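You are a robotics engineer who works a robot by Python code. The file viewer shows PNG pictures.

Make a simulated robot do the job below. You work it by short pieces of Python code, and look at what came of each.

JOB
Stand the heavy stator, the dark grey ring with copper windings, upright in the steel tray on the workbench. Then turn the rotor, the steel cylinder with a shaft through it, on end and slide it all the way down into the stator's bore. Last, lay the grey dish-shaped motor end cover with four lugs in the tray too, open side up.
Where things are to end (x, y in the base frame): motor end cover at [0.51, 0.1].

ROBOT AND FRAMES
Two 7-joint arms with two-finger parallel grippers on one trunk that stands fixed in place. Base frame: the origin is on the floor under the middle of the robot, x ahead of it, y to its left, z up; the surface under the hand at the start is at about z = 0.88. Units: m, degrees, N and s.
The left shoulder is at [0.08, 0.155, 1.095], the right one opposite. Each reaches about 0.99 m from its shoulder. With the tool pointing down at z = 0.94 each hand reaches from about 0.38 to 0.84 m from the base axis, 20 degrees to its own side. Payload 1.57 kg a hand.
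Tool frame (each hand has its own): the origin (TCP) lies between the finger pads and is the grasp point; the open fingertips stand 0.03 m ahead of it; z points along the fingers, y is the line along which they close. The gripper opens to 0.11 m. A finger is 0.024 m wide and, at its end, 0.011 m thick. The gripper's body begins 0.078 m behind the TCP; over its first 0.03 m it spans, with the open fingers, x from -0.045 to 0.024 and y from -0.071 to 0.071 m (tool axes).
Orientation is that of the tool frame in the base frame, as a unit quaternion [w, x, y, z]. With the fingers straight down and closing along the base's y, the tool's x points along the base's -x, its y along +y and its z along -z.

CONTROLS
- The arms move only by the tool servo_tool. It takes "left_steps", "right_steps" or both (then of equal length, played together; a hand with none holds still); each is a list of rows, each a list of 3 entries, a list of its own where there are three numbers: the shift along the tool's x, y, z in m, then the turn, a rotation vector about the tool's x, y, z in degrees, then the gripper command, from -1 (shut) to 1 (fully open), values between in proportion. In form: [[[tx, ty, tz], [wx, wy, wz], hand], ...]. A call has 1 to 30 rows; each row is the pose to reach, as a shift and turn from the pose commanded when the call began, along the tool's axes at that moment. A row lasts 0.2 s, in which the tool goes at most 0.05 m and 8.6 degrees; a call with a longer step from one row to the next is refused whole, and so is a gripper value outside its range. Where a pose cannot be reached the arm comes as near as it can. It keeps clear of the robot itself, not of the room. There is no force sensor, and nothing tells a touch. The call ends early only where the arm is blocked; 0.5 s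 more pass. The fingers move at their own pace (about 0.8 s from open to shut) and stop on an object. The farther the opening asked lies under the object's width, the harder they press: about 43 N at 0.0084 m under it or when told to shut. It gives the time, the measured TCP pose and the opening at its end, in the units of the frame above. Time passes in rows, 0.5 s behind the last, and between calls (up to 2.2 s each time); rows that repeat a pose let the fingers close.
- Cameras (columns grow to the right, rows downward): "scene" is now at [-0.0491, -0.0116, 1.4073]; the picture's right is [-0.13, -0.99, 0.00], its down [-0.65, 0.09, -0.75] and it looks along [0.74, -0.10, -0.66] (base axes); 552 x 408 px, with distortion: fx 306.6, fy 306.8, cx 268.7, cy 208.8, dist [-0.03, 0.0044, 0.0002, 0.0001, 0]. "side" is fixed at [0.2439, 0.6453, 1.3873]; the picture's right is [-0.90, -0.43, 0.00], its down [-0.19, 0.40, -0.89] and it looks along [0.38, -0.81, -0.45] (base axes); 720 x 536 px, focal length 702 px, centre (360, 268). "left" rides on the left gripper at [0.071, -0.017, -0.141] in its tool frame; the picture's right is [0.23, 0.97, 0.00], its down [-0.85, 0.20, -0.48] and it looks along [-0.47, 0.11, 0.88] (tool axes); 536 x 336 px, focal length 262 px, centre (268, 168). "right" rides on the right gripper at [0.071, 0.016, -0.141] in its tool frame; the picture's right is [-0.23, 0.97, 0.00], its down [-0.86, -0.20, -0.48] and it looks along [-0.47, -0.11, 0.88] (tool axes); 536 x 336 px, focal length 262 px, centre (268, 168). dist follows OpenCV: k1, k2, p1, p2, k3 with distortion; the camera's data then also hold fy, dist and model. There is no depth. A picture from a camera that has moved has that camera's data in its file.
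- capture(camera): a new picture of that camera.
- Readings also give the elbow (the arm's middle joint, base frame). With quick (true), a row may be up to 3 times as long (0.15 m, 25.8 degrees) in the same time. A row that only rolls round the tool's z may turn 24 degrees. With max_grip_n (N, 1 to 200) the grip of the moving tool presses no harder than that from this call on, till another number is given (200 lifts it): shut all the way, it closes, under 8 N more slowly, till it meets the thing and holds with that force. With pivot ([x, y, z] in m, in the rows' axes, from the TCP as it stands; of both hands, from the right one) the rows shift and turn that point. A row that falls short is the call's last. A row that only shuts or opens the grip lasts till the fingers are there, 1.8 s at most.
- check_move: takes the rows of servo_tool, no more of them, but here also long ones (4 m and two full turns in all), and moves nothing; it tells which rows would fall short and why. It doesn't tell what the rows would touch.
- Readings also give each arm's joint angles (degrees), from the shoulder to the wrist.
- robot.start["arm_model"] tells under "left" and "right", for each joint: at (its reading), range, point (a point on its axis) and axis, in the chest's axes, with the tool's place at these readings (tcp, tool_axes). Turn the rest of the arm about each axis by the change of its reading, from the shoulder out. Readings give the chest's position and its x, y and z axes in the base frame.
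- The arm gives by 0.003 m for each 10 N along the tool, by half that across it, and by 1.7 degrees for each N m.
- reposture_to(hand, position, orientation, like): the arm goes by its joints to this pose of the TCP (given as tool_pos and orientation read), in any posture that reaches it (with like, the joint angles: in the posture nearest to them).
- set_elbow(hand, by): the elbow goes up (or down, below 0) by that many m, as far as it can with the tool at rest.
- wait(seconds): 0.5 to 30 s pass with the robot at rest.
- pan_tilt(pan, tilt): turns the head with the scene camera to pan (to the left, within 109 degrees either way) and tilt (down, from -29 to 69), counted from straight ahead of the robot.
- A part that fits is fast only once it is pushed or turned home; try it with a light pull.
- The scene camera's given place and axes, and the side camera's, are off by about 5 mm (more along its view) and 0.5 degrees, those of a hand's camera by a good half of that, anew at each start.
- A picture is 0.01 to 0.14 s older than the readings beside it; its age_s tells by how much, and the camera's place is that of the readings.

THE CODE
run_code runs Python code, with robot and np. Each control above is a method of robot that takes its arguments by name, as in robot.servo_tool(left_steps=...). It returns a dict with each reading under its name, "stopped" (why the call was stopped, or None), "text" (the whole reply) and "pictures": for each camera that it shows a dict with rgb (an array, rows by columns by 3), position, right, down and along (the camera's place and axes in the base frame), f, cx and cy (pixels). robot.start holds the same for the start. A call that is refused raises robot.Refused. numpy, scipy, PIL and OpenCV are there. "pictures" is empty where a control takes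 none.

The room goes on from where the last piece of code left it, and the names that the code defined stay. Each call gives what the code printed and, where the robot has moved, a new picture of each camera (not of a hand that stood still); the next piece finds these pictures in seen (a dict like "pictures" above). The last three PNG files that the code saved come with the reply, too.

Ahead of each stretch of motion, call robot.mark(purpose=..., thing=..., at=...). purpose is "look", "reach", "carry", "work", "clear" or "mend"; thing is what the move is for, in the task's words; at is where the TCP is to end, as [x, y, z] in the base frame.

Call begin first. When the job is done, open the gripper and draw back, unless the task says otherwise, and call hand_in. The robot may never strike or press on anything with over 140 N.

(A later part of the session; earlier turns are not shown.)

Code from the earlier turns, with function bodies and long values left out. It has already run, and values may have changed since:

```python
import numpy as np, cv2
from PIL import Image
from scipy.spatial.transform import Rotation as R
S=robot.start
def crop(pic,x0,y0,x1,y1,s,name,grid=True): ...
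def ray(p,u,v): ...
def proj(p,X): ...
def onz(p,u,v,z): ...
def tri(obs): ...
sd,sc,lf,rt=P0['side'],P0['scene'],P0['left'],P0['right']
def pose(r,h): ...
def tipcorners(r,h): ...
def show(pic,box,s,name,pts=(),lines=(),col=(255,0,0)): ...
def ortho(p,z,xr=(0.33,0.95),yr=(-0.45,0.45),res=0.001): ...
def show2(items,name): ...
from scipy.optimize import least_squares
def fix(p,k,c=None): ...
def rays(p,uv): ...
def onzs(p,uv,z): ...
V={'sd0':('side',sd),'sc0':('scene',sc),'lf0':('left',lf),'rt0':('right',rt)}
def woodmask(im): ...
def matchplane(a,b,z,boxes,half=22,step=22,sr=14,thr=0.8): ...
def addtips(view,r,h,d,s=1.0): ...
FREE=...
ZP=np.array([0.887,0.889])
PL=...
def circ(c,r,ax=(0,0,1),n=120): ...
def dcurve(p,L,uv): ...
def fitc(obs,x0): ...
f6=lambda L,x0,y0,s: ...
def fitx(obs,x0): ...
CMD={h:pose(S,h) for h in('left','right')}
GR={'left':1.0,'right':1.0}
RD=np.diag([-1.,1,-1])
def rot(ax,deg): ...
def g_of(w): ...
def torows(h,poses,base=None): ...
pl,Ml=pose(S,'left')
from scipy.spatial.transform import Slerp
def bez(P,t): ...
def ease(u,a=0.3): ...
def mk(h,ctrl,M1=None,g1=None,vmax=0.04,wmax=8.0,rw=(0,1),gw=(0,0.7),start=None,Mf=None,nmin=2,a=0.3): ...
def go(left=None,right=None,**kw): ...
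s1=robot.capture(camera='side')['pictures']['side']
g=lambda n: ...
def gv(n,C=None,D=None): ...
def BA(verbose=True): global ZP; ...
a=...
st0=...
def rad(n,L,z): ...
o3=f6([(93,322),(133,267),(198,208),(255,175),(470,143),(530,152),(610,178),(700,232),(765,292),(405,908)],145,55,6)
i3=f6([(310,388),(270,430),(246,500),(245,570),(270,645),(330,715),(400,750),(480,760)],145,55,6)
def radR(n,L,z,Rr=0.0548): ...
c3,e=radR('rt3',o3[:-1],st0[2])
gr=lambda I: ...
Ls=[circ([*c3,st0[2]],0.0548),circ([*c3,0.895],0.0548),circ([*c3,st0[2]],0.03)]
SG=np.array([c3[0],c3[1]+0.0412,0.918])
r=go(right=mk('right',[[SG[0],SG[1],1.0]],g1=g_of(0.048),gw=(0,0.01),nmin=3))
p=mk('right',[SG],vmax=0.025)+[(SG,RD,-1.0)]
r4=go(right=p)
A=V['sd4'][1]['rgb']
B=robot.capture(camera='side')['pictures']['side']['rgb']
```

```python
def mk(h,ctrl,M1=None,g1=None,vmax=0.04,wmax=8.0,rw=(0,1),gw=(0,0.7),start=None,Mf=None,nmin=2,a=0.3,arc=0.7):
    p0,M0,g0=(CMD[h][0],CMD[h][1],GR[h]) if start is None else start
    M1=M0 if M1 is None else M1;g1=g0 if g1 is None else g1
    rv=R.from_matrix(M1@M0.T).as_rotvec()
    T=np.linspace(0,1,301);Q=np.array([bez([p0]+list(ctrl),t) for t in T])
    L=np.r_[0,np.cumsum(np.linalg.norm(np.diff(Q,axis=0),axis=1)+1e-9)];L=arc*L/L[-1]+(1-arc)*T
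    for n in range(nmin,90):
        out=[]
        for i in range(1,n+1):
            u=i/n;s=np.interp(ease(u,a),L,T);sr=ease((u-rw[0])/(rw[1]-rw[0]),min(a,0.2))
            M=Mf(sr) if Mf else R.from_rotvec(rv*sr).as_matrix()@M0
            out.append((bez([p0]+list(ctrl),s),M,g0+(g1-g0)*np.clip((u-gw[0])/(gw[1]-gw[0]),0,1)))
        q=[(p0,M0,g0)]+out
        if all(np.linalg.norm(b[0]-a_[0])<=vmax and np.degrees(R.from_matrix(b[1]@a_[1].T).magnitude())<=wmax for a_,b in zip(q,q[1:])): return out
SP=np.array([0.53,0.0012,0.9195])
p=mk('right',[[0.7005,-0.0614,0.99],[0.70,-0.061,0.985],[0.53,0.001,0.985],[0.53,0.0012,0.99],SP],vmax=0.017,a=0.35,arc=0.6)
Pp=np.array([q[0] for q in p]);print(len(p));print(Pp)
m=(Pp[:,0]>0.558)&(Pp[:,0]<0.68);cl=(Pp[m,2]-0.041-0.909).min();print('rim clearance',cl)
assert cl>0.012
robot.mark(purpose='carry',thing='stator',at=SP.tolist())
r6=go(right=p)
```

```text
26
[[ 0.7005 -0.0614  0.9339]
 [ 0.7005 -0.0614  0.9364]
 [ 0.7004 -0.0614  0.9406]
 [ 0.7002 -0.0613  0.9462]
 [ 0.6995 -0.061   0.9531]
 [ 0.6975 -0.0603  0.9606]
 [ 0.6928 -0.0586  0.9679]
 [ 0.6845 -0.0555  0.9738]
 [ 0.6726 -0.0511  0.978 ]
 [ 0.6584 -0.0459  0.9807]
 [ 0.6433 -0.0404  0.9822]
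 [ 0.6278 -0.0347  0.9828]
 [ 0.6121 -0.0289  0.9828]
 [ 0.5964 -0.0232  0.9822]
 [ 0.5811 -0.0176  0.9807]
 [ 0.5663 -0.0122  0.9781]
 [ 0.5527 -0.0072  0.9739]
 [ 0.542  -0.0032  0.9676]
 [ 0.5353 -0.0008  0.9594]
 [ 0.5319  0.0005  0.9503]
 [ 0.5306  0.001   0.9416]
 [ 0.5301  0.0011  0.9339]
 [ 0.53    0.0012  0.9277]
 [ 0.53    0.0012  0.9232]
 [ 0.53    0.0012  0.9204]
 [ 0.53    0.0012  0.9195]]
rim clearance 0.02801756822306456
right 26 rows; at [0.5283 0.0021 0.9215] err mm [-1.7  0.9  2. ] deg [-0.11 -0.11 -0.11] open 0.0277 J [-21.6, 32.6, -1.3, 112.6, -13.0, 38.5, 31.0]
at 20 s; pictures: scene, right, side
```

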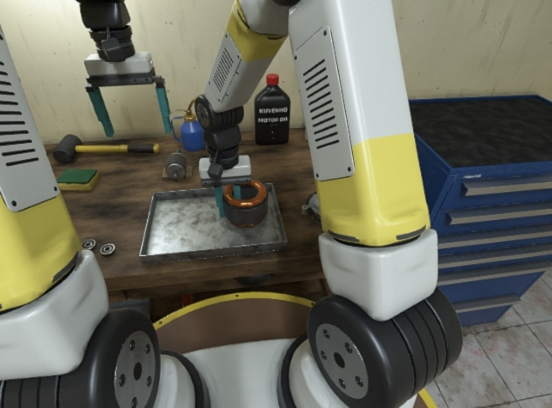

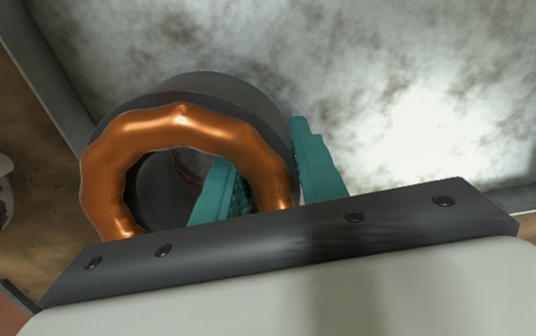

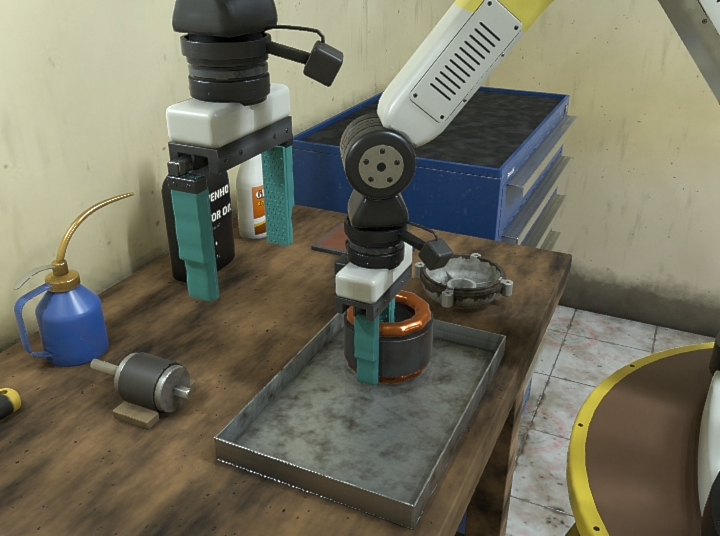

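```python
V['rt6']=('right',seen['right'])
AM=S['arm_model'];CH=np.array([0.0833,0,1.0955]);CM=np.array(S['chest axes']).T
def fk(h,q):
    m=AM[h];Rr=np.eye(3);t=np.zeros(3);P=[]
    for i in range(7):
        pt=np.array(m['point'][i]);P.append(Rr@pt+t)
        Ri=rot(m['axis'][i],q[i]-m['at'][i]);t=t+Rr@(pt-Ri@pt);Rr=Rr@Ri
    return CH+CM@(Rr@np.array(m['tcp'])+t),CM@Rr@np.array(m['tool_axes']).T,CH+np.array(P)@CM.T
def ik(h,p,M,q0,fixq=None,bound=True):
    lo,hi=np.array(AM[h]['range']).T
    def f(q):
        a,b,_=fk(h,q);e=[(a-p)*1000,np.degrees(R.from_matrix(b@M.T).as_rotvec())*4,(q-q0)*0.01]
        if fixq: e.append([(q[fixq[0]]-fixq[1])*2])
        return np.concatenate(e)
    s=least_squares(f,np.clip(q0,lo+1,hi-1) if bound else q0,bounds=(lo,hi) if bound else (-np.inf,np.inf));return s.x,np.linalg.norm(s.fun[:6])
RG=np.array([0.7865,0.1495,0.9135]);MG=rot([0,0,1],180)@RD
def Mup(psi): 
    z=np.array([np.cos(np.radians(psi)),np.sin(np.radians(psi)),0]);x=np.array([0,0,1.]);return np.c_[x,np.cross(z,x),z]
q0=np.array(S['left_joint angles'])
for j3 in(-60,-40,-20,0,20,40,60):
    q,e=ik('left',RG,RD,q0,(2,j3));print('grasp j3',j3,q.round(0),round(e,1),fk('left',q)[2][3].round(2))
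for sgn in(1,-1):
  for psi in(-30,-60):
    q=q0.copy();seq=[(pl+(RG+[0,0,0.08]-pl)*t,rot([0,0,1],sgn*180*t)@RD,1) for t in np.linspace(0.125,1,8)]+[(RG,MG,1),(RG+[0,0,0.06],MG,1)]
    sl=Slerp([0,1],R.from_matrix([MG,Mup(psi)]))
    seq+=[(bez([RG+[0,0,0.06],[0.72,0.12,1.08],[0.53,-0.04,1.085]],t),sl(t).as_matrix(),1) for t in np.linspace(0.1,1,10)]+[(np.array([0.53,-0.04,0.977]),Mup(psi),1)]
    print('sgn',sgn,'psi',psi)
    for i,(p_,M_,_) in enumerate(seq):
        q,e=ik('left',p_,M_,q)
        if i in(7,8,11,13,15,17,19,20): print('  ',i,q.round(0),round(e,1),fk('left',q)[2][3].round(2))
    print(robot.check_move(left_steps=torows('left',seq))['text'])
```

```text
grasp j3 -60 [-20.  74. -60.  47.  48.  78. -18.] 0.0 [0.45 0.07 1.2 ]
grasp j3 -40 [-15.  68. -40.  47.  29.  73. -11.] 0.0 [0.45 0.1  1.23]
grasp j3 -20 [ -9.  64. -20.  47.   9.  70.  -3.] 0.0 [0.45 0.14 1.24]
grasp j3 0 [ -1.  63.  -0.  47. -10.  70.   5.] 0.0 [0.45 0.17 1.24]
grasp j3 20 [  6.  64.  20.  47. -29.  73.  12.] 0.0 [0.45 0.2  1.23]
grasp j3 40 [ 13.  68.  40.  47. -47.  78.  19.] 0.0 [0.45 0.23 1.21]
grasp j3 60 [ 18.  73.  60.  47. -66.  84.  23.] 0.0 [0.45 0.25 1.17]
sgn 1 psi -30
   7 [-14.  63. -36.  41.  23.  81. 172.] 0.0 [0.44 0.12 1.25]
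   8 [-14.  67. -35.  47.  24.  72. 170.] 0.0 [0.45 0.11 1.23]
   11 [-22.  44. -34.  79.  26.  47. 158.] 0.0 [0.36 0.11 1.37]
   13 [-17.  27. -19. 104.  36.  19. 140.] 0.0 [0.29 0.16 1.43]
   15 [ 32.  24.  43. 124.  17. -14. 143.] 0.0 [0.25 0.28 1.43]
   17 [ 41.  29.  57. 141.  -1. -44. 150.] 0.0 [0.26 0.32 1.41]
   19 [-12.  30.   2. 147. -19. -83. 172.] 34.4 [0.31 0.16 1.42]
   20 [ -19.   54.   -7.  147.  -16. -107.  172.] 8.2 [0.4  0.08 1.31]
left hand would fall short: row 17, 18, 19, 20, 21 (row 17: the arm would meet the other arm; short by 0.034 m and 11.0 degrees; no clear posture reaches the last pose from here; it does with the tool turned by [-8.0, -13.0, 0.0] degrees about the base axes)
sgn 1 psi -60
   7 [-14.  63. -36.  41.  23.  81. 172.] 0.0 [0.44 0.12 1.25]
   8 [-14.  67. -35.  47.  24.  72. 170.] 0.0 [0.45 0.11 1.23]
   11 [-17.  44. -30.  77.  29.  51. 151.] 0.0 [0.37 0.13 1.36]
   13 [ -8.  29. -13.  99.  46.  32. 121.] 0.0 [0.3  0.19 1.42]
   15 [  5.  22.   0. 116.  87.  32.  67.] 0.0 [0.26 0.23 1.44]
   17 [  7.  22.   2. 130. 110.  52.  31.] 0.0 [0.26 0.23 1.44]
   19 [  8.  29.   5. 140. 115.  75.   5.] 0.0 [0.3  0.23 1.41]
   20 [  9.  48.   3. 136. 114.  81.  -9.] 0.0 [0.39 0.24 1.32]
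left hand would fall short: row 17, 18, 19, 20, 21 (row 17: the arm would meet the other arm; short by 0.005 m and 1.0 degrees; another posture of the arm reaches the last pose)
sgn -1 psi -30
   7 [   7.   62.   27.   41.  -33.   83. -168.] 0.0 [0.44 0.2  1.25]
   8 [   8.   65.   26.   47.  -34.   74. -166.] 0.0 [0.45 0.21 1.22]
   11 [  16.   43.   31.   79.  -35.   49. -162.] 0.0 [0.37 0.26 1.35]
   13 [  21.   29.   31.  104.  -38.   20. -157.] 0.0 [0.29 0.27 1.41]
   15 [   4.   19.    9.  124.  -27.  -15. -166.] 0.0 [0.24 0.22 1.45]
   17 [ -21.   18.  -15.  141.  -21.  -50. -172.] 0.0 [0.23 0.16 1.46]
   19 [ -76.   74.  -76.  147.   -6.  -99. -119.] 34.3 [ 0.21 -0.18  1.25]
   20 [ -74.   91.  -59.  147.   19. -105. -115.] 8.2 [ 0.22 -0.21  1.13]
left hand would fall short: row 17, 18, 19, 20, 21 (row 17: the arm would meet the other arm; short by 0.036 m and 11.0 degrees; no clear posture reaches the last pose from here; it does with the tool turned by [-8.0, -13.0, 0.0] degrees about the base axes)
sgn -1 psi -60
   7 [   7.   62.   27.   41.  -33.   83. -168.] 0.0 [0.44 0.2  1.25]
   8 [   8.   65.   26.   47.  -34.   74. -166.] 0.0 [0.45 0.21 1.22]
   11 [  21.   45.   36.   77.  -31.   52. -171.] 0.0 [0.37 0.28 1.33]
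   13 [  41.   41.   58.   99.  -40.   30. -172.] 0.0 [0.31 0.35 1.35]
   15 [  56.   44.   71.  116.  -52.   10. -172.] 0.0 [0.27 0.41 1.33]
   17 [  58.   41.   65.  130.  -63.  -20. -172.] 0.0 [0.25 0.41 1.35]
   19 [  -6.   29.  -11.  140.  -64.  -81. -172.] 0.0 [0.3  0.19 1.42]
   20 [ -29.   58.  -38.  136.  -54. -112. -172.] 0.0 [0.4  0.04 1.3 ]
left hand would fall short: row 17, 18, 19, 20, 21 (row 17: the arm would meet the other arm; short by 0.006 m and 2.0 degrees; another posture of the arm reaches the last pose)
at 20 s; pictures: scene, side
```

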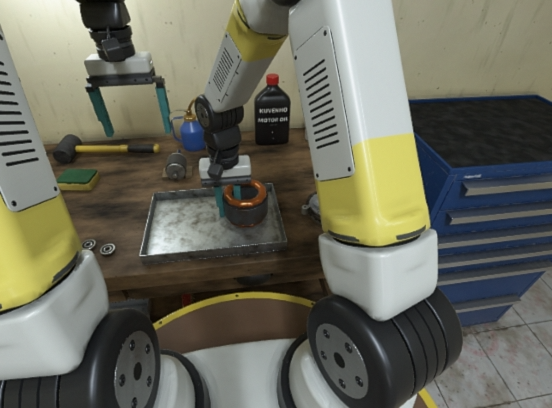

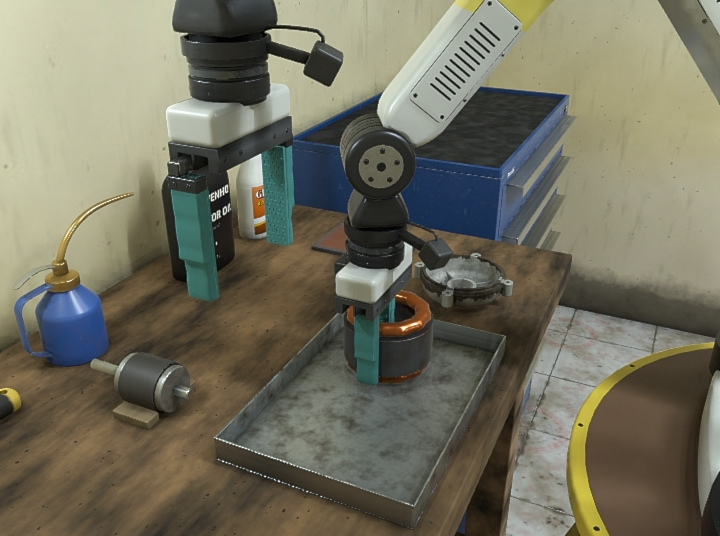

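```python
RW=np.array([0.505,-0.205,1.04])
robot.mark(purpose='clear',thing='stator',at=RW.tolist())
r=go(right=[(SP,RD,g_of(0.05))])
assert r['right_opening']>0.045
up=SP+[0,0,0.07]
p=mk('right',[SP+[0,0,0.09],SP+[0,0,0.10],SP+[0,0,0.12],[0.52,-0.06,1.05],RW],vmax=0.035,arc=0.8)
Pp=np.array([q[0] for q in p]);print(Pp)
assert np.abs(Pp[Pp[:,2]<0.998,1]-SP[1]).max()<0.004
r7=go(right=p)
```

```text
right 1 rows; at [0.5287 0.002  0.921 ] err mm [-1.3  0.8  1.5] deg [-0.11 -0.11 -0.11] open 0.0494 J [-21.5, 32.9, -1.3, 112.4, -12.9, 38.4, 30.9]
[[ 0.53    0.0012  0.9235]
 [ 0.53    0.0012  0.9352]
 [ 0.53    0.0012  0.9544]
 [ 0.5299  0.0009  0.9799]
 [ 0.5295 -0.002   1.0072]
 [ 0.5275 -0.0161  1.0273]
 [ 0.5239 -0.0421  1.0372]
 [ 0.52   -0.0728  1.0415]
 [ 0.516  -0.1054  1.0431]
 [ 0.5121 -0.139   1.0431]
 [ 0.509  -0.1677  1.0421]
 [ 0.5067 -0.1884  1.0411]
 [ 0.5054 -0.2008  1.0403]
 [ 0.505  -0.205   1.04  ]]
right 14 rows; at [ 0.503  -0.2052  1.0392] err mm [-2.  -0.2 -0.8] deg [ 0.    0.   -0.11] open 0.0494 J [-3.2, 12.2, -6.6, 115.2, -9.9, 52.3, 2.9]
at 24 s; pictures: scene, right, side
```

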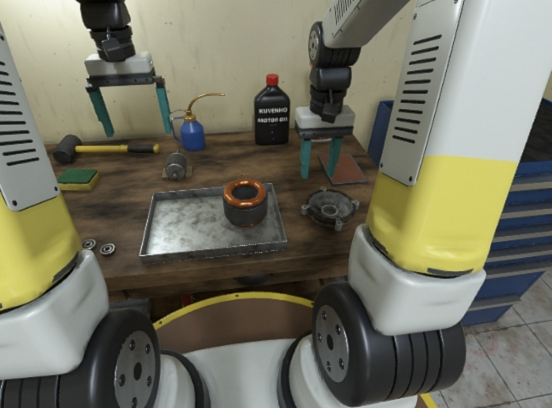

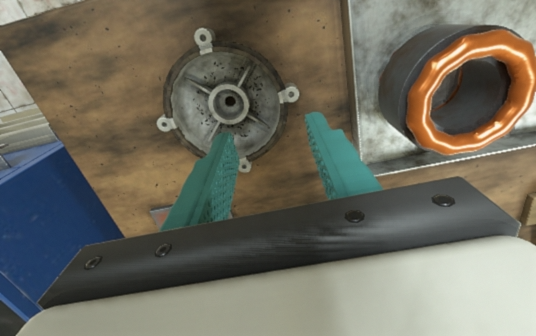

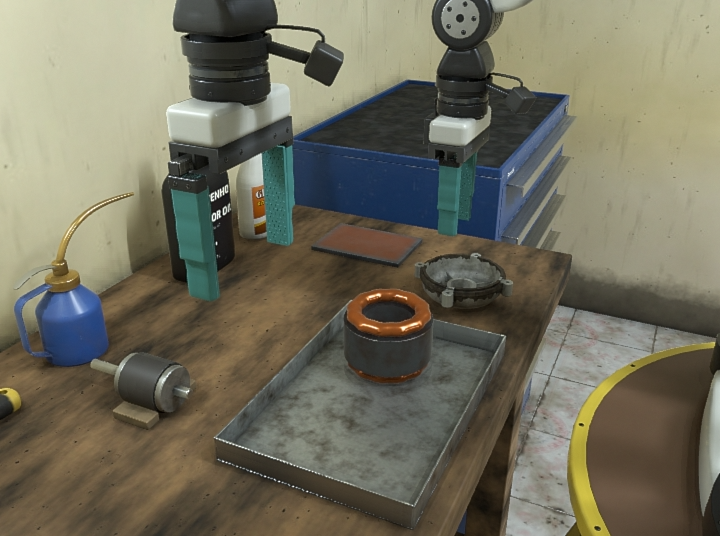

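```python
V['rt7']=('right',seen['right']);V['sd7']=('side',seen['side']);V['sc7']=('scene',seen['scene'])
for psi in(-60,-75,-90):
    q=q0.copy();seq=[(pl+(RG+[0,0,0.08]-pl)*t,rot([0,0,1],180*t)@RD,1) for t in np.linspace(0.125,1,8)]+[(RG,MG,1),(RG+[0,0,0.06],MG,1)]
    sl=Slerp([0,1],R.from_matrix([MG,Mup(psi)]))
    seq+=[(bez([RG+[0,0,0.06],[0.72,0.12,1.08],[0.53,-0.04,1.075]],t),sl(t).as_matrix(),1) for t in np.linspace(0.1,1,10)]+[(np.array([0.53,-0.04,0.977]),Mup(psi),1)]
    for i,(p_,M_,_) in enumerate(seq):
        q,e=ik('left',p_,M_,q)
        if i in(13,15,17,19,20): print('  ',i,q.round(0),round(e,1),fk('left',q)[2][3].round(2))
    print(psi,robot.check_move(left_steps=torows('left',seq))['text'])
crop(g('rt7'),145,15,315,185,6,'a.png')
crop(g('rt7'),370,10,536,170,6,'b.png')
crop(g('sd7'),335,280,445,392,8,'c.png')
```

```text
13 [ -8.  29. -13.  99.  46.  32. 121.] 0.0 [0.3  0.19 1.42]
   15 [  5.  23.   1. 116.  87.  32.  66.] 0.0 [0.26 0.23 1.44]
   17 [  8.  23.   2. 130. 110.  53.  29.] 0.0 [0.27 0.23 1.43]
   19 [  8.  31.   6. 140. 115.  75.   3.] 0.0 [0.31 0.23 1.4 ]
   20 [  9.  48.   4. 136. 114.  81.  -9.] 0.0 [0.39 0.24 1.32]
-60 every row is in reach
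   13 [ -5.  31. -13.  95.  47.  40. 116.] 0.0 [0.32 0.19 1.41]
   15 [  7.  26.  -0. 110.  74.  43.  74.] 0.0 [0.28 0.24 1.42]
   17 [ 13.  27.   5. 121.  90.  58.  41.] 0.0 [0.29 0.25 1.42]
   19 [ 15.  34.  11. 129.  94.  73.  15.] 0.0 [0.32 0.26 1.39]
   20 [ 16.  49.   9. 126.  93.  74.   3.] 0.0 [0.39 0.27 1.31]
-75 every row is in reach
   13 [ -3.  34. -13.  90.  47.  49. 113.] 0.0 [0.33 0.2  1.4 ]
   15 [  9.  30.  -1. 103.  65.  54.  79.] 0.0 [0.31 0.24 1.41]
   17 [ 15.  32.   6. 111.  75.  66.  50.] 0.0 [0.31 0.26 1.39]
   19 [ 17.  39.  13. 117.  76.  77.  27.] 0.0 [0.34 0.27 1.36]
   20 [ 18.  52.  11. 114.  75.  75.  17.] 0.0 [0.4  0.28 1.29]
-90 every row is in reach
at 24 s; pictures: scene, side, a.png, b.png, c.png
```

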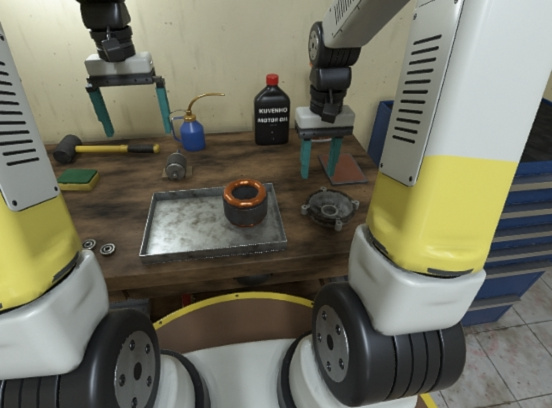

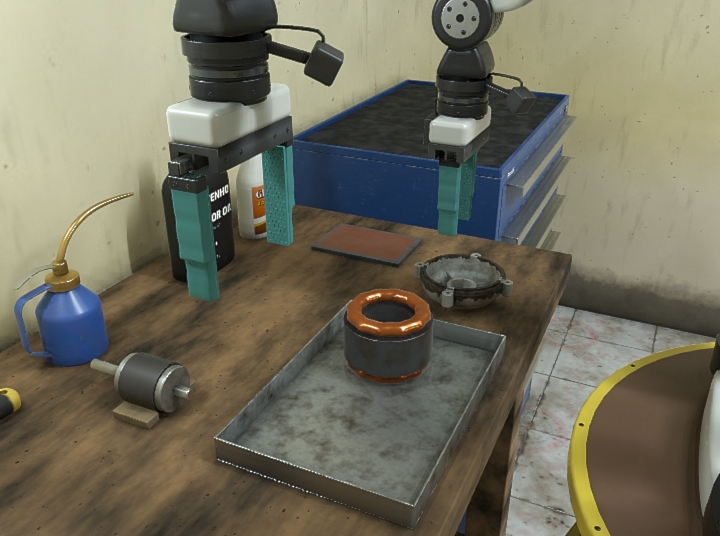

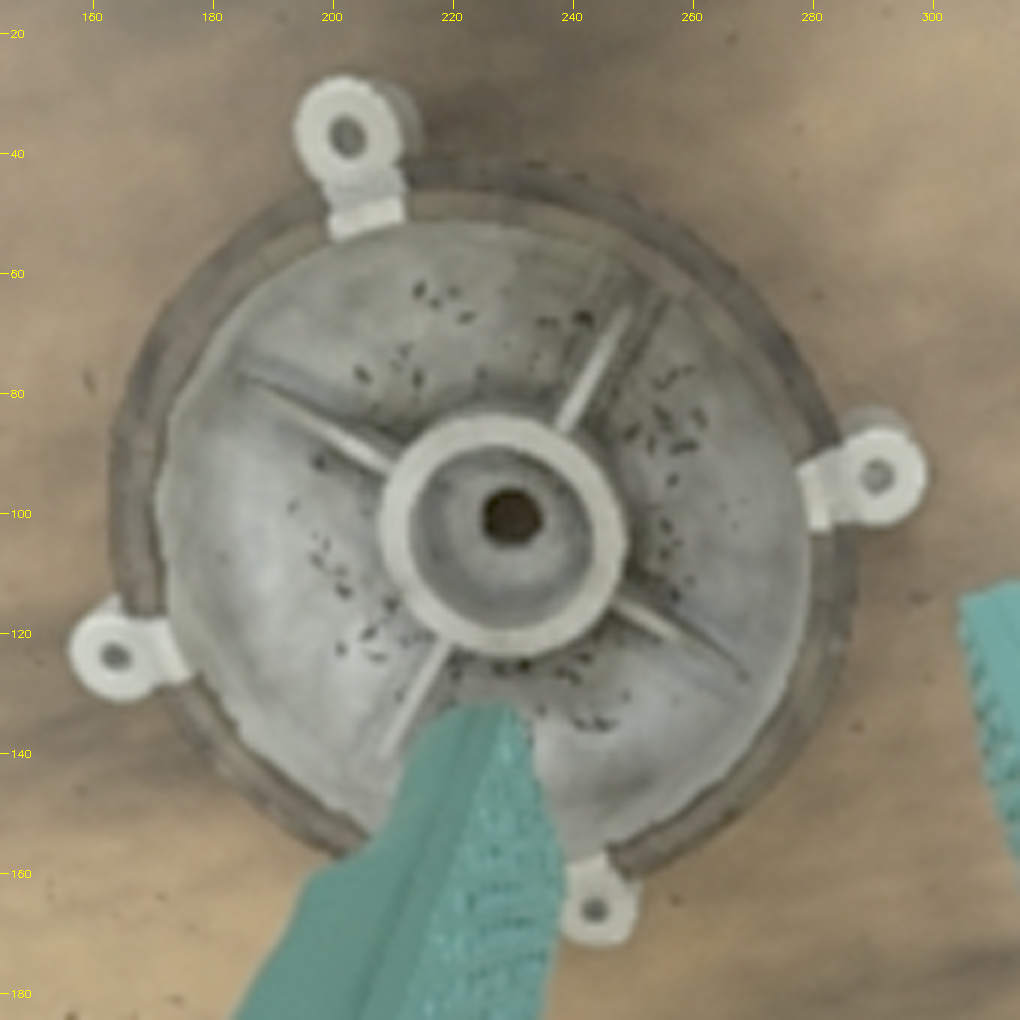

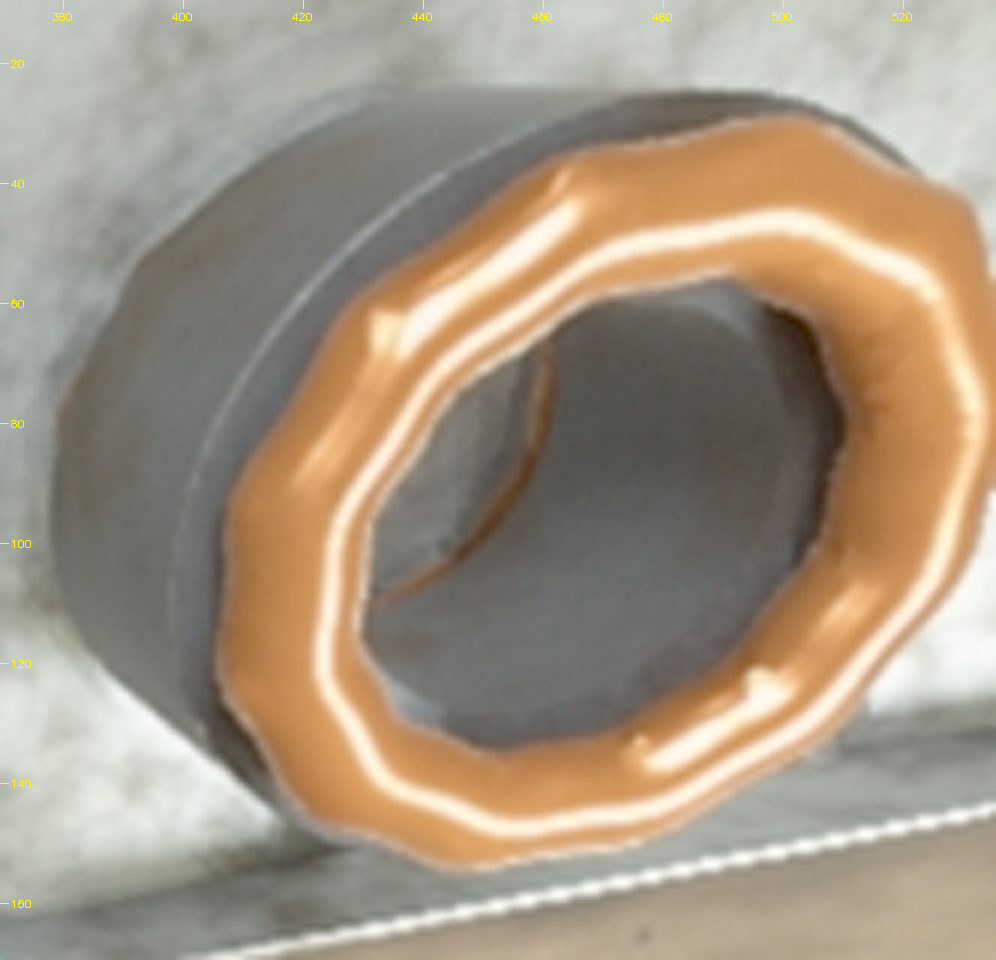

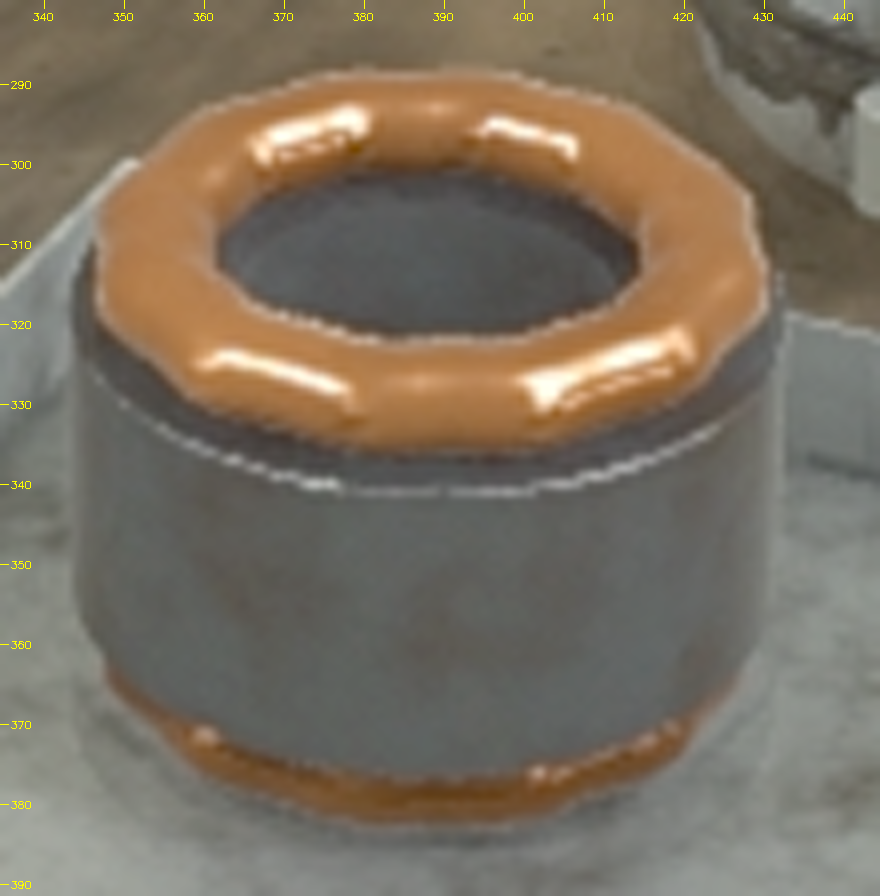

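```python
for k,(X,Y) in dict(A=(595,909),B=(877,476),C=(347,135),D=(115,656)).items(): FREE[k].append(('rt7',*f6([(X,Y)],145,15,6)[0]))
for b in('sd7','sc7'):
    PL.append(('rt7',b,0,matchplane('rt7',b,ZP[0],[(0.385,0.60,-0.43,-0.33),(0.375,0.62,-0.18,-0.13),(0.375,0.43,-0.35,-0.13)],sr=6)))
BA()
o7=f6([(172,590),(182,510),(215,425),(270,330),(340,252),(440,176),(540,125),(640,97),(740,92),(820,110)],370,10,6)
i7=f6([(670,305),(725,325),(765,365),(782,420),(775,490),(740,565),(680,640),(600,695),(520,718)],370,10,6)
os7=f6([(71,310),(122,403),(190,444),(235,461),(320,484),(430,492),(520,491),(600,477),(680,449),(715,429),(785,300)],335,280,8)
st7=fitc([('rt7',o7),('sd7',os7)],[0.53,-0.04,0.947,0.055])
print('bore',np.linalg.norm(onzs(gv('rt7'),i7,st7[2])[:,:2]-st7[:2],axis=1))
print({k:tri([(gv(n),u,v) for n,u,v in FREE[k]]) for k in 'ABCD'})
boss=fitc([('rt7',f6([(503,413),(590,450),(627,535),(595,620),(510,657),(415,620),(378,535),(410,452)],145,15,6)),('sd0',f6([(342,385),(375,357),(430,348),(490,360),(519,388)],390,220,6)),('sc0',f6([(548,483),(598,450),(649,483),(600,516)],230,130,6))],[0.5,-0.25,0.9,0.02])
c1=fitx([('sd0',f6([(500,385),(512,320),(550,255),(600,210),(650,195),(505,450)],70,330,6)),
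('lf0',f6([(340,365),(365,410),(430,445),(510,460),(590,448),(632,410)],170,120,8))],[0.71,0.15,0.907,0.028])
RG=np.array([c1[0]+0.057+0.0025+0.012,c1[1],0.9145])
robot.mark(purpose='reach',thing='rotor',at=RG.tolist())
M0=CMD['left'][1];tot=np.degrees(R.from_matrix(rot([0,0,1],-90)@MG@M0.T).as_rotvec());print(tot)
sl=Slerp([0,0.5,1],R.from_matrix([M0,rot([0,0,1],90)@RD,MG]))
p=mk('left',[[0.70,0.16,1.11],RG+[0,0,0.15],RG+[0,0,0.065]],g1=g_of(0.045),Mf=lambda s:sl(np.clip(s,0,1)).as_matrix(),wmax=8.5,rw=(0,0.96),a=0.15)
print(len(p),robot.check_move(left_steps=torows('left',p))['text'])
cam=np.array([q[0]+q[1]@[0.095,-0.017,-0.135] for q in p]);print(cam[-8:])
```

```text
side [-0.03 -0.07 -0.08] [2.  2.5 0.7]
scene [-0.09  0.66  0.06] [ 2.3 -1.6 -9.7]
left [-0.03 -0.08 -0.34] [2.3 1.8 1.7]
right [-0.2   0.02 -0.07] [-2.3  3.   4.2]
  lf0 [ 0.04 -0.04 -0.02] [-0.1 -0.2 -0. ]
  rt0 [-0.11 -0.22 -0.03] [-0.2  0.2  0.1]
  rt1 [-0.04  0.09  0.05] [0.2 0.3 1.1]
  rt2 [ 0.03  0.06 -0.07] [ 0.1 -0.1 -0.1]
  rt3 [ 0.06  0.05 -0.01] [ 0.2 -0.3 -0.9]
  rt7 [0.03 0.04 0.01] [ 0.1 -0.1  0. ]
z [0.8784 0.8805] finger [0.0116 0.0297 0.0005]
tips rms 0.47 free rms 0.46 planes [(46, 0.28), (56, 0.14), (27, 0.15), (10, 0.11), (24, 0.24), (51, 0.29), (10, 0.18), (32, 0.27), (2, 0.13), (10, 0.16), (16, 0.15), (14, 0.36), (3, 0.27), (7, 0.26), (10, 0.18), (22, 0.19), (8, 0.4)]
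[ 0.529  -0.0398  0.946   0.0545] [-0.2  0.1 -0.2  0.2  0.1 -0.2 -0.2 -0.2 -0.   0.1  0.   0.2 -0.  -0.2 -0.  -0.4  0.1  0.2  0.3  0.3  0.3]
bore [0.0292 0.0296 0.0302 0.0304 0.0307 0.0308 0.0316 0.032  0.0316]
{'A': (array([ 0.5677, -0.2514,  0.9166]), [0.4, 0.4, 0.2, 0.2]), 'B': (array([ 0.5003, -0.1846,  0.917 ]), [0.2, 0.0, 0.2]), 'C': (array([ 0.4333, -0.2515,  0.9173]), [0.2, 0.3, 0.3]), 'D': (array([ 0.5007, -0.3173,  0.9176]), [0.2, 1.0, 1.1])}
[ 0.5011 -0.2515  0.8969  0.0221] [-0.1  0.5  0.2 -0.2  0.1  0.7  0.2 -0.6 -0.4 -0.6  0.   0.3  0.  -0.2 -0.3 -0.2 -0.1]
[0.7158 0.149  0.9074 0.0291] [ 0.2 -0.4  0.2  0.5 -0.2  0.1  0.2 -0.2 -0.2 -0.1  0.1 -0.1]
[ 0.18    0.     89.9999]
26 every row is in reach
[[0.8587 0.111  1.1725]
 [0.8695 0.1236 1.162 ]
 [0.877  0.137  1.1509]
 [0.8812 0.1497 1.1394]
 [0.8825 0.1588 1.1286]
 [0.8825 0.1643 1.1208]
 [0.8823 0.166  1.1161]
 [0.8823 0.166  1.1145]]
at 24 s; pictures: scene, side
```

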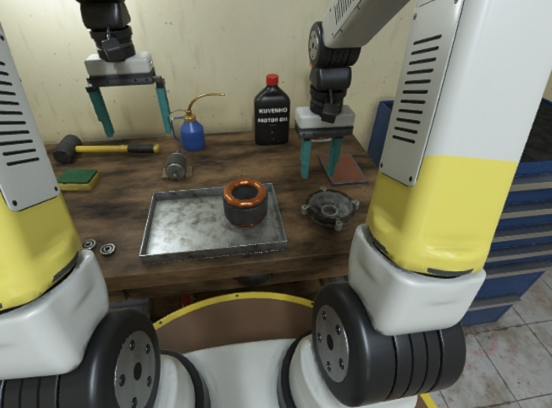

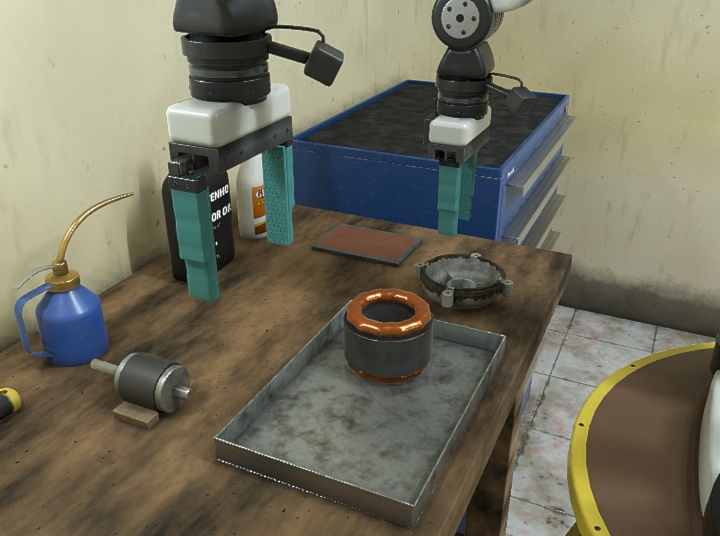

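```python
r8=go(left=p)
V['lf8']=('left',robot.capture(camera='left')['pictures']['left'])
V['sd8']=('side',robot.capture(camera='side')['pictures']['side'])
crop(g('lf8'),185,60,345,220,6,'a.png')
show(g('sd8'),(40,200,240,440),4,'b.png',[np.array(list(tipcorners(r8,'left').values()))])
```

```text
left 26 rows; at [0.7875 0.1496 0.9818] err mm [0.2 0.6 2.3] deg [-0.11 -0.   -0.  ] open 0.0461 J [-13.7, 61.9, -34.0, 44.1, 20.9, 78.5, 172.1]
at 30 s; pictures: scene, left, side, a.png, b.png
```

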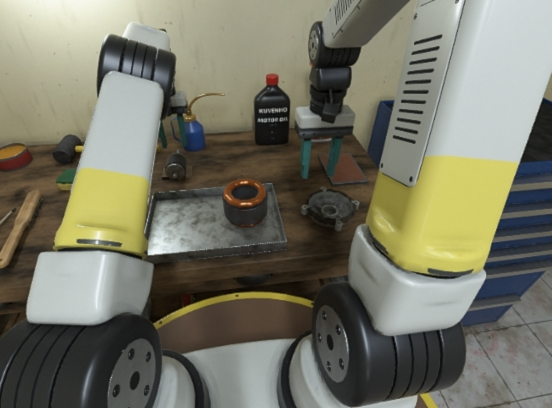

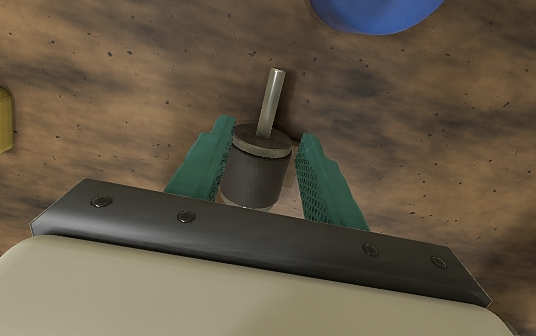

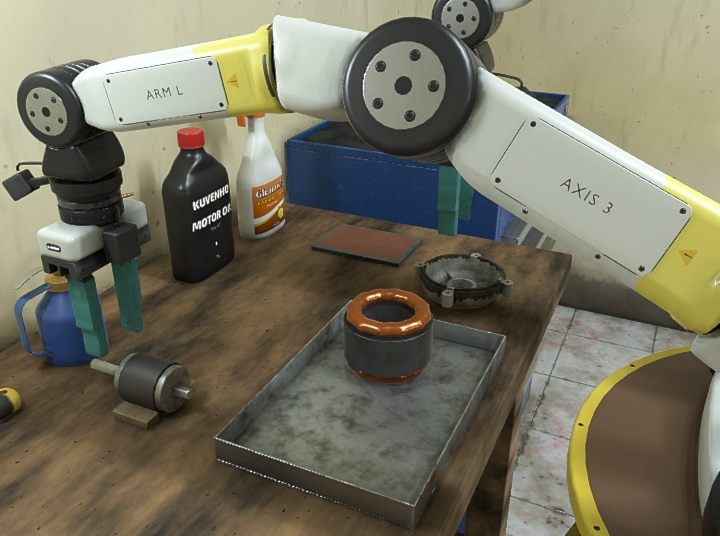

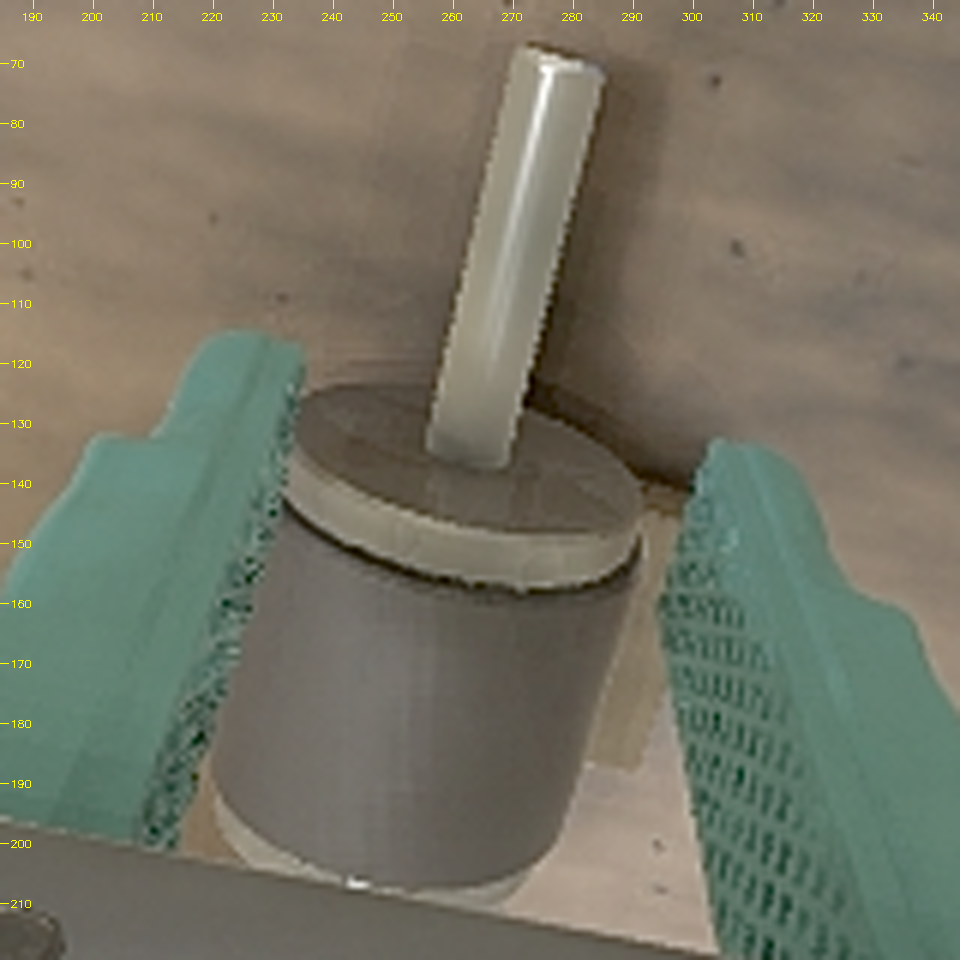

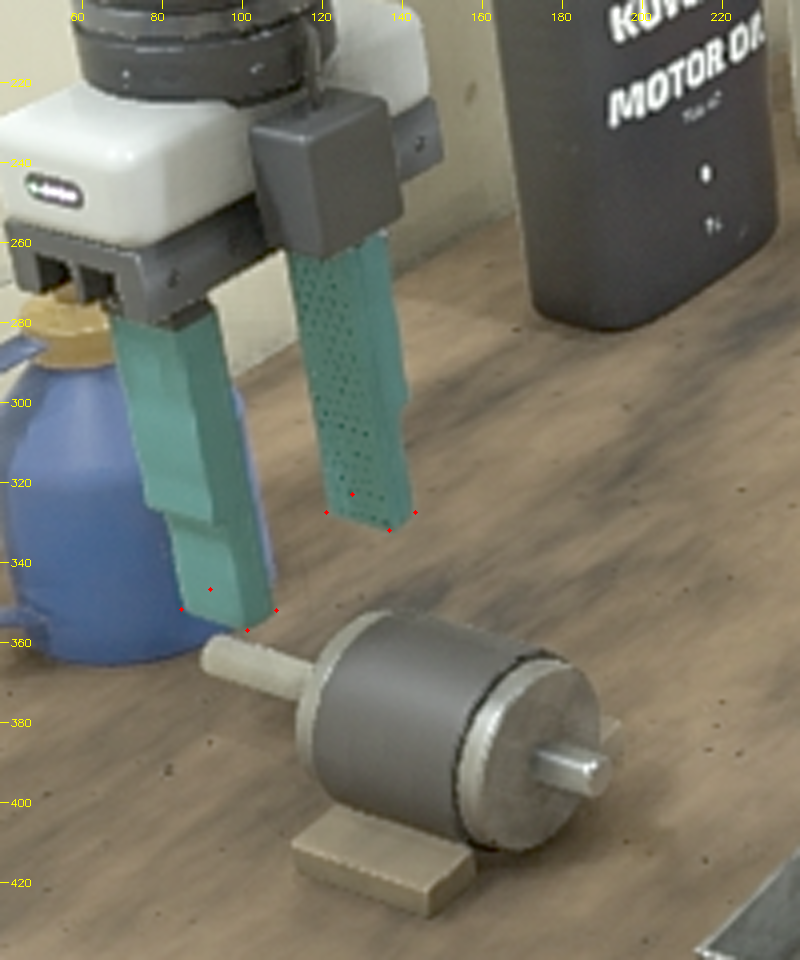

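```python
addtips('lf8',r8,'left',{(1,-1,0):f6([(304,346)],185,60,6)[0],(1,1,0):f6([(712,438)],185,60,6)[0],(-1,1,0):f6([(657,607)],185,60,6)[0]})
for b in('sd0','lf0','rt1','sd7'):
    PL.append(('lf8',b,0,matchplane('lf8',b,ZP[0],[(0.77,0.86,0.20,0.30),(0.77,0.865,-0.03,0.10),(0.70,0.80,-0.03,0.07)],sr=6,step=15)))
BA()
face=f6([(300,405),(340,386),(400,383),(570,417),(620,460),(640,500),(610,528),(540,534),(460,521),(370,495),(305,455)],185,60,6)
sface=f6([(265,310),(275,255),(310,195),(355,152),(395,137)],70,330,6)
e2=fitx([('lf8',face),('sd0',sface)],[0.772,0.149,0.907,0.026])
c2=fitx([('lf8',f6([(283,508),(350,555),(440,585),(530,597),(600,587),(633,567)],185,60,6)),('sd0',f6([(288,335),(297,265),(325,200),(365,152),(410,134)],70,330,6))],[0.765,0.149,0.907,0.029])
e=fitx([('sd0',f6([(548,370),(572,305),(615,250),(665,220),(706,245),(720,300),(690,420),(630,485),(570,485),(546,440)],70,330,6)),
('lf0',f6([(358,340),(400,385),(470,408),(540,415),(600,402),(622,370),(590,315),(430,283)],170,120,8))],[0.705,0.15,0.907,0.027])
print('shaft edges',onzs(gv('lf8'),f6([(512,60),(604,75),(428,430),(515,445)],185,60,6),e2[2]))
```

```text
side [-0.03 -0.04 -0.1 ] [1.7 2.4 2.1]
scene [-0.11  0.65  0.06] [ 2.6 -2.1 -8.9]
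left [ 0.03 -0.11 -0.4 ] [1.7 1.5 1.7]
right [-0.15 -0.05 -0.09] [-2.   3.1  4.3]
  lf0 [-0.02 -0.    0.03] [0.  0.  0.1]
  rt0 [-0.11 -0.16 -0.02] [-0.3  0.2  0.1]
  rt1 [-0.02  0.06  0.04] [0.3 0.3 1.2]
  rt2 [ 0.05  0.05 -0.07] [ 0.1 -0.2 -0.2]
  rt3 [ 0.07  0.04 -0.01] [ 0.2 -0.3 -0.9]
  rt7 [0.01 0.06 0.01] [ 0.2 -0.1  0.1]
  lf8 [ 0.09 -0.06 -0.06] [-0.1 -0.2 -0.1]
z [0.8788 0.8809] finger [0.0115 0.0297 0.0005]
tips rms 0.79 free rms 0.46 planes [(46, 0.27), (56, 0.13), (27, 0.17), (10, 0.12), (24, 0.25), (51, 0.26), (10, 0.17), (32, 0.29), (2, 0.19), (10, 0.22), (16, 0.16), (14, 0.35), (3, 0.3), (7, 0.24), (10, 0.19), (22, 0.18), (8, 0.4), (37, 0.15), (2, 0.38), (3, 0.66), (37, 0.16)]
[0.7734 0.1486 0.9075 0.0259] [-0.5 -0.3 -0.3  1.3 -0.2 -0.3  0.1 -0.1 -0.4  0.3  0.7 -0.3 -0.3  0.4  0.2 -0.3]
[0.766  0.149  0.9097 0.0275] [ 0.   0.1 -0.   0.  -0.2  0.1 -0.   0.2 -0.  -0.4  0.3]
[0.7082 0.1482 0.9068 0.026 ] [ 0.1  0.2  0.4 -0.5  0.3  0.4  0.  -0.1  0.   0.2 -0.2 -0.4  0.1 -0.  -0.2  0.  -0.5  0.2]
shaft edges [[0.8269 0.1552 0.9075]
 [0.8279 0.1433 0.9075]
 [0.7753 0.1551 0.9075]
 [0.776  0.1424 0.9075]]
at 30 s; pictures: none, as the robot has not moved
```

```python
RG=np.array([0.787,0.1482,0.912])
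p=mk('left',[RG+[0.003,0,0.03],RG+[0.003,0,0.008],RG],vmax=0.02)
r9=go(left=p+[(RG,MG,-1.0)])
w=robot.wait(seconds=1.2);print(w['left_opening'],w['left_tool_pos'],w['left_orientation']);r9=w
V['lf9']=('left',robot.capture(camera='left')['pictures']['left'])
V['sd9']=('side',robot.capture(camera='side')['pictures']['side'])
crop(g('lf9'),185,30,345,220,5,'a.png')
crop(g('sd9'),60,320,220,440,6,'b.png')
```

```text
left 7 rows; at [0.7858 0.147  0.9168] err mm [-1.2 -1.2  4.8] deg [-0.   -0.11 -0.11] open 0.0117 J [-13.9, 64.8, -33.1, 49.5, 21.7, 70.6, 171.0]
0.0117 [0.7858, 0.1471, 0.9168] [-0.001, 1.0, 0.0, 0.001]
at 34 s; pictures: scene, left, side, a.png, b.png
```

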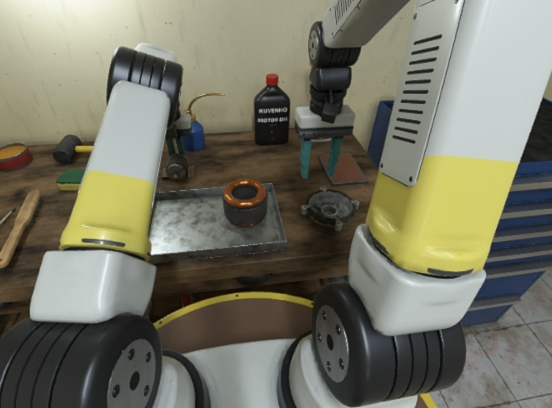

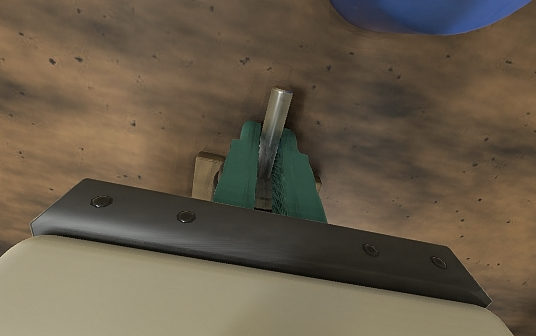

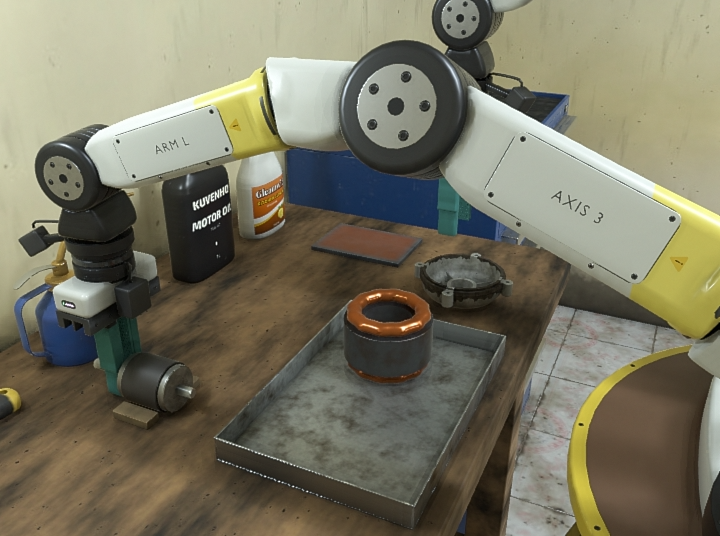

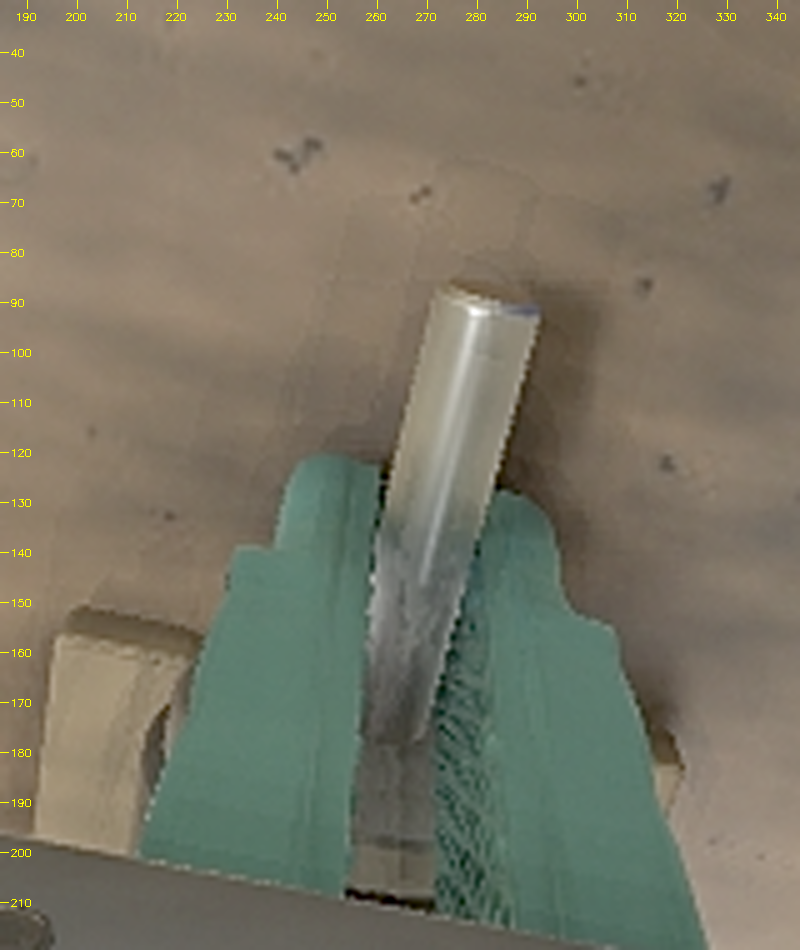

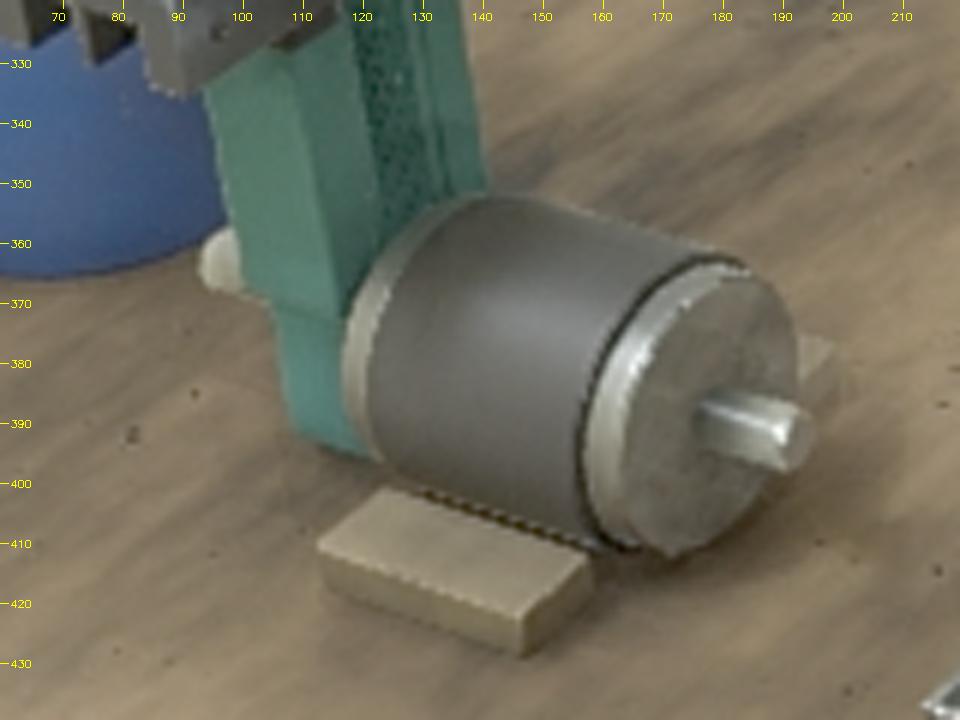

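```python
A=g('sd8')['rgb'];B=g('sd9')['rgb'];C=g('sd7')['rgb']
Image.fromarray(cv2.resize(np.hstack([C[240:440,0:220],B[240:440,0:220]]),None,fx=3.5,fy=3.5,interpolation=cv2.INTER_CUBIC)).save('a.png')
Image.fromarray(cv2.resize(np.dstack([gr(C),gr(B),gr(B)]).astype(np.uint8)[180:440,0:300],None,fx=4,fy=4,interpolation=cv2.INTER_CUBIC)).save('b.png')
for b in('lf8','sd7'):
    PL.append(('lf9',b,0,matchplane('lf9',b,ZP[0],[(0.77,0.86,0.185,0.30),(0.78,0.865,-0.03,0.115)],sr=6,step=15)))
BA()
print('shaft edges',onzs(gv('lf9'),f6([(437,292),(541,312),(375,560),(470,580)],185,30,5),0.907))
e9=fitx([('sd9',f6([(612,440),(625,375),(665,310),(720,273),(770,283),(797,340),(790,400),(745,505),(690,550),(635,540),(616,500)],60,320,6))],e)
```

```text
side [-0.03 -0.05 -0.11] [1.9 2.4 1.7]
scene [-0.11  0.64  0.05] [ 2.6 -2.1 -9.2]
left [ 0.03 -0.1  -0.37] [1.9 1.5 1.6]
right [-0.14 -0.04 -0.1 ] [-2.   3.1  4.2]
  lf0 [-0.02  0.   -0.01] [0.1 0.  0. ]
  rt0 [-0.11 -0.16 -0.02] [-0.2  0.2  0.1]
  rt1 [-0.02  0.07  0.04] [0.3 0.2 1.1]
  rt2 [ 0.05  0.06 -0.07] [ 0.1 -0.2 -0.2]
  rt3 [ 0.07  0.05 -0.01] [ 0.2 -0.4 -0.9]
  rt7 [0.01 0.06 0.01] [ 0.2 -0.1  0. ]
  lf8 [ 0.08 -0.1  -0.11] [-0.4 -0.2 -0.3]
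  lf9 [0.   0.07 0.08] [ 0.7 -0.   0.3]
z [0.8788 0.8809] finger [0.0115 0.0297 0.0006]
tips rms 0.79 free rms 0.46 planes [(46, 0.27), (56, 0.13), (27, 0.17), (10, 0.11), (24, 0.25), (51, 0.27), (10, 0.18), (32, 0.29), (2, 0.18), (10, 0.21), (16, 0.16), (14, 0.35), (3, 0.3), (7, 0.24), (10, 0.2), (22, 0.18), (8, 0.4), (37, 0.16), (2, 0.43), (3, 0.66), (37, 0.15), (27, 0.17), (21, 0.16)]
shaft edges [[0.8253 0.1532 0.907 ]
 [0.8259 0.1414 0.907 ]
 [0.7924 0.1529 0.907 ]
 [0.7925 0.1409 0.907 ]]
[ 1.7938 -1.017  -0.2073  0.0908] [ 0.2 -0.6 -0.5  0.   0.4 -0.2  0.3 -0.3 -0.4  0.2  0.6]
at 34 s; pictures: a.png, b.png
```

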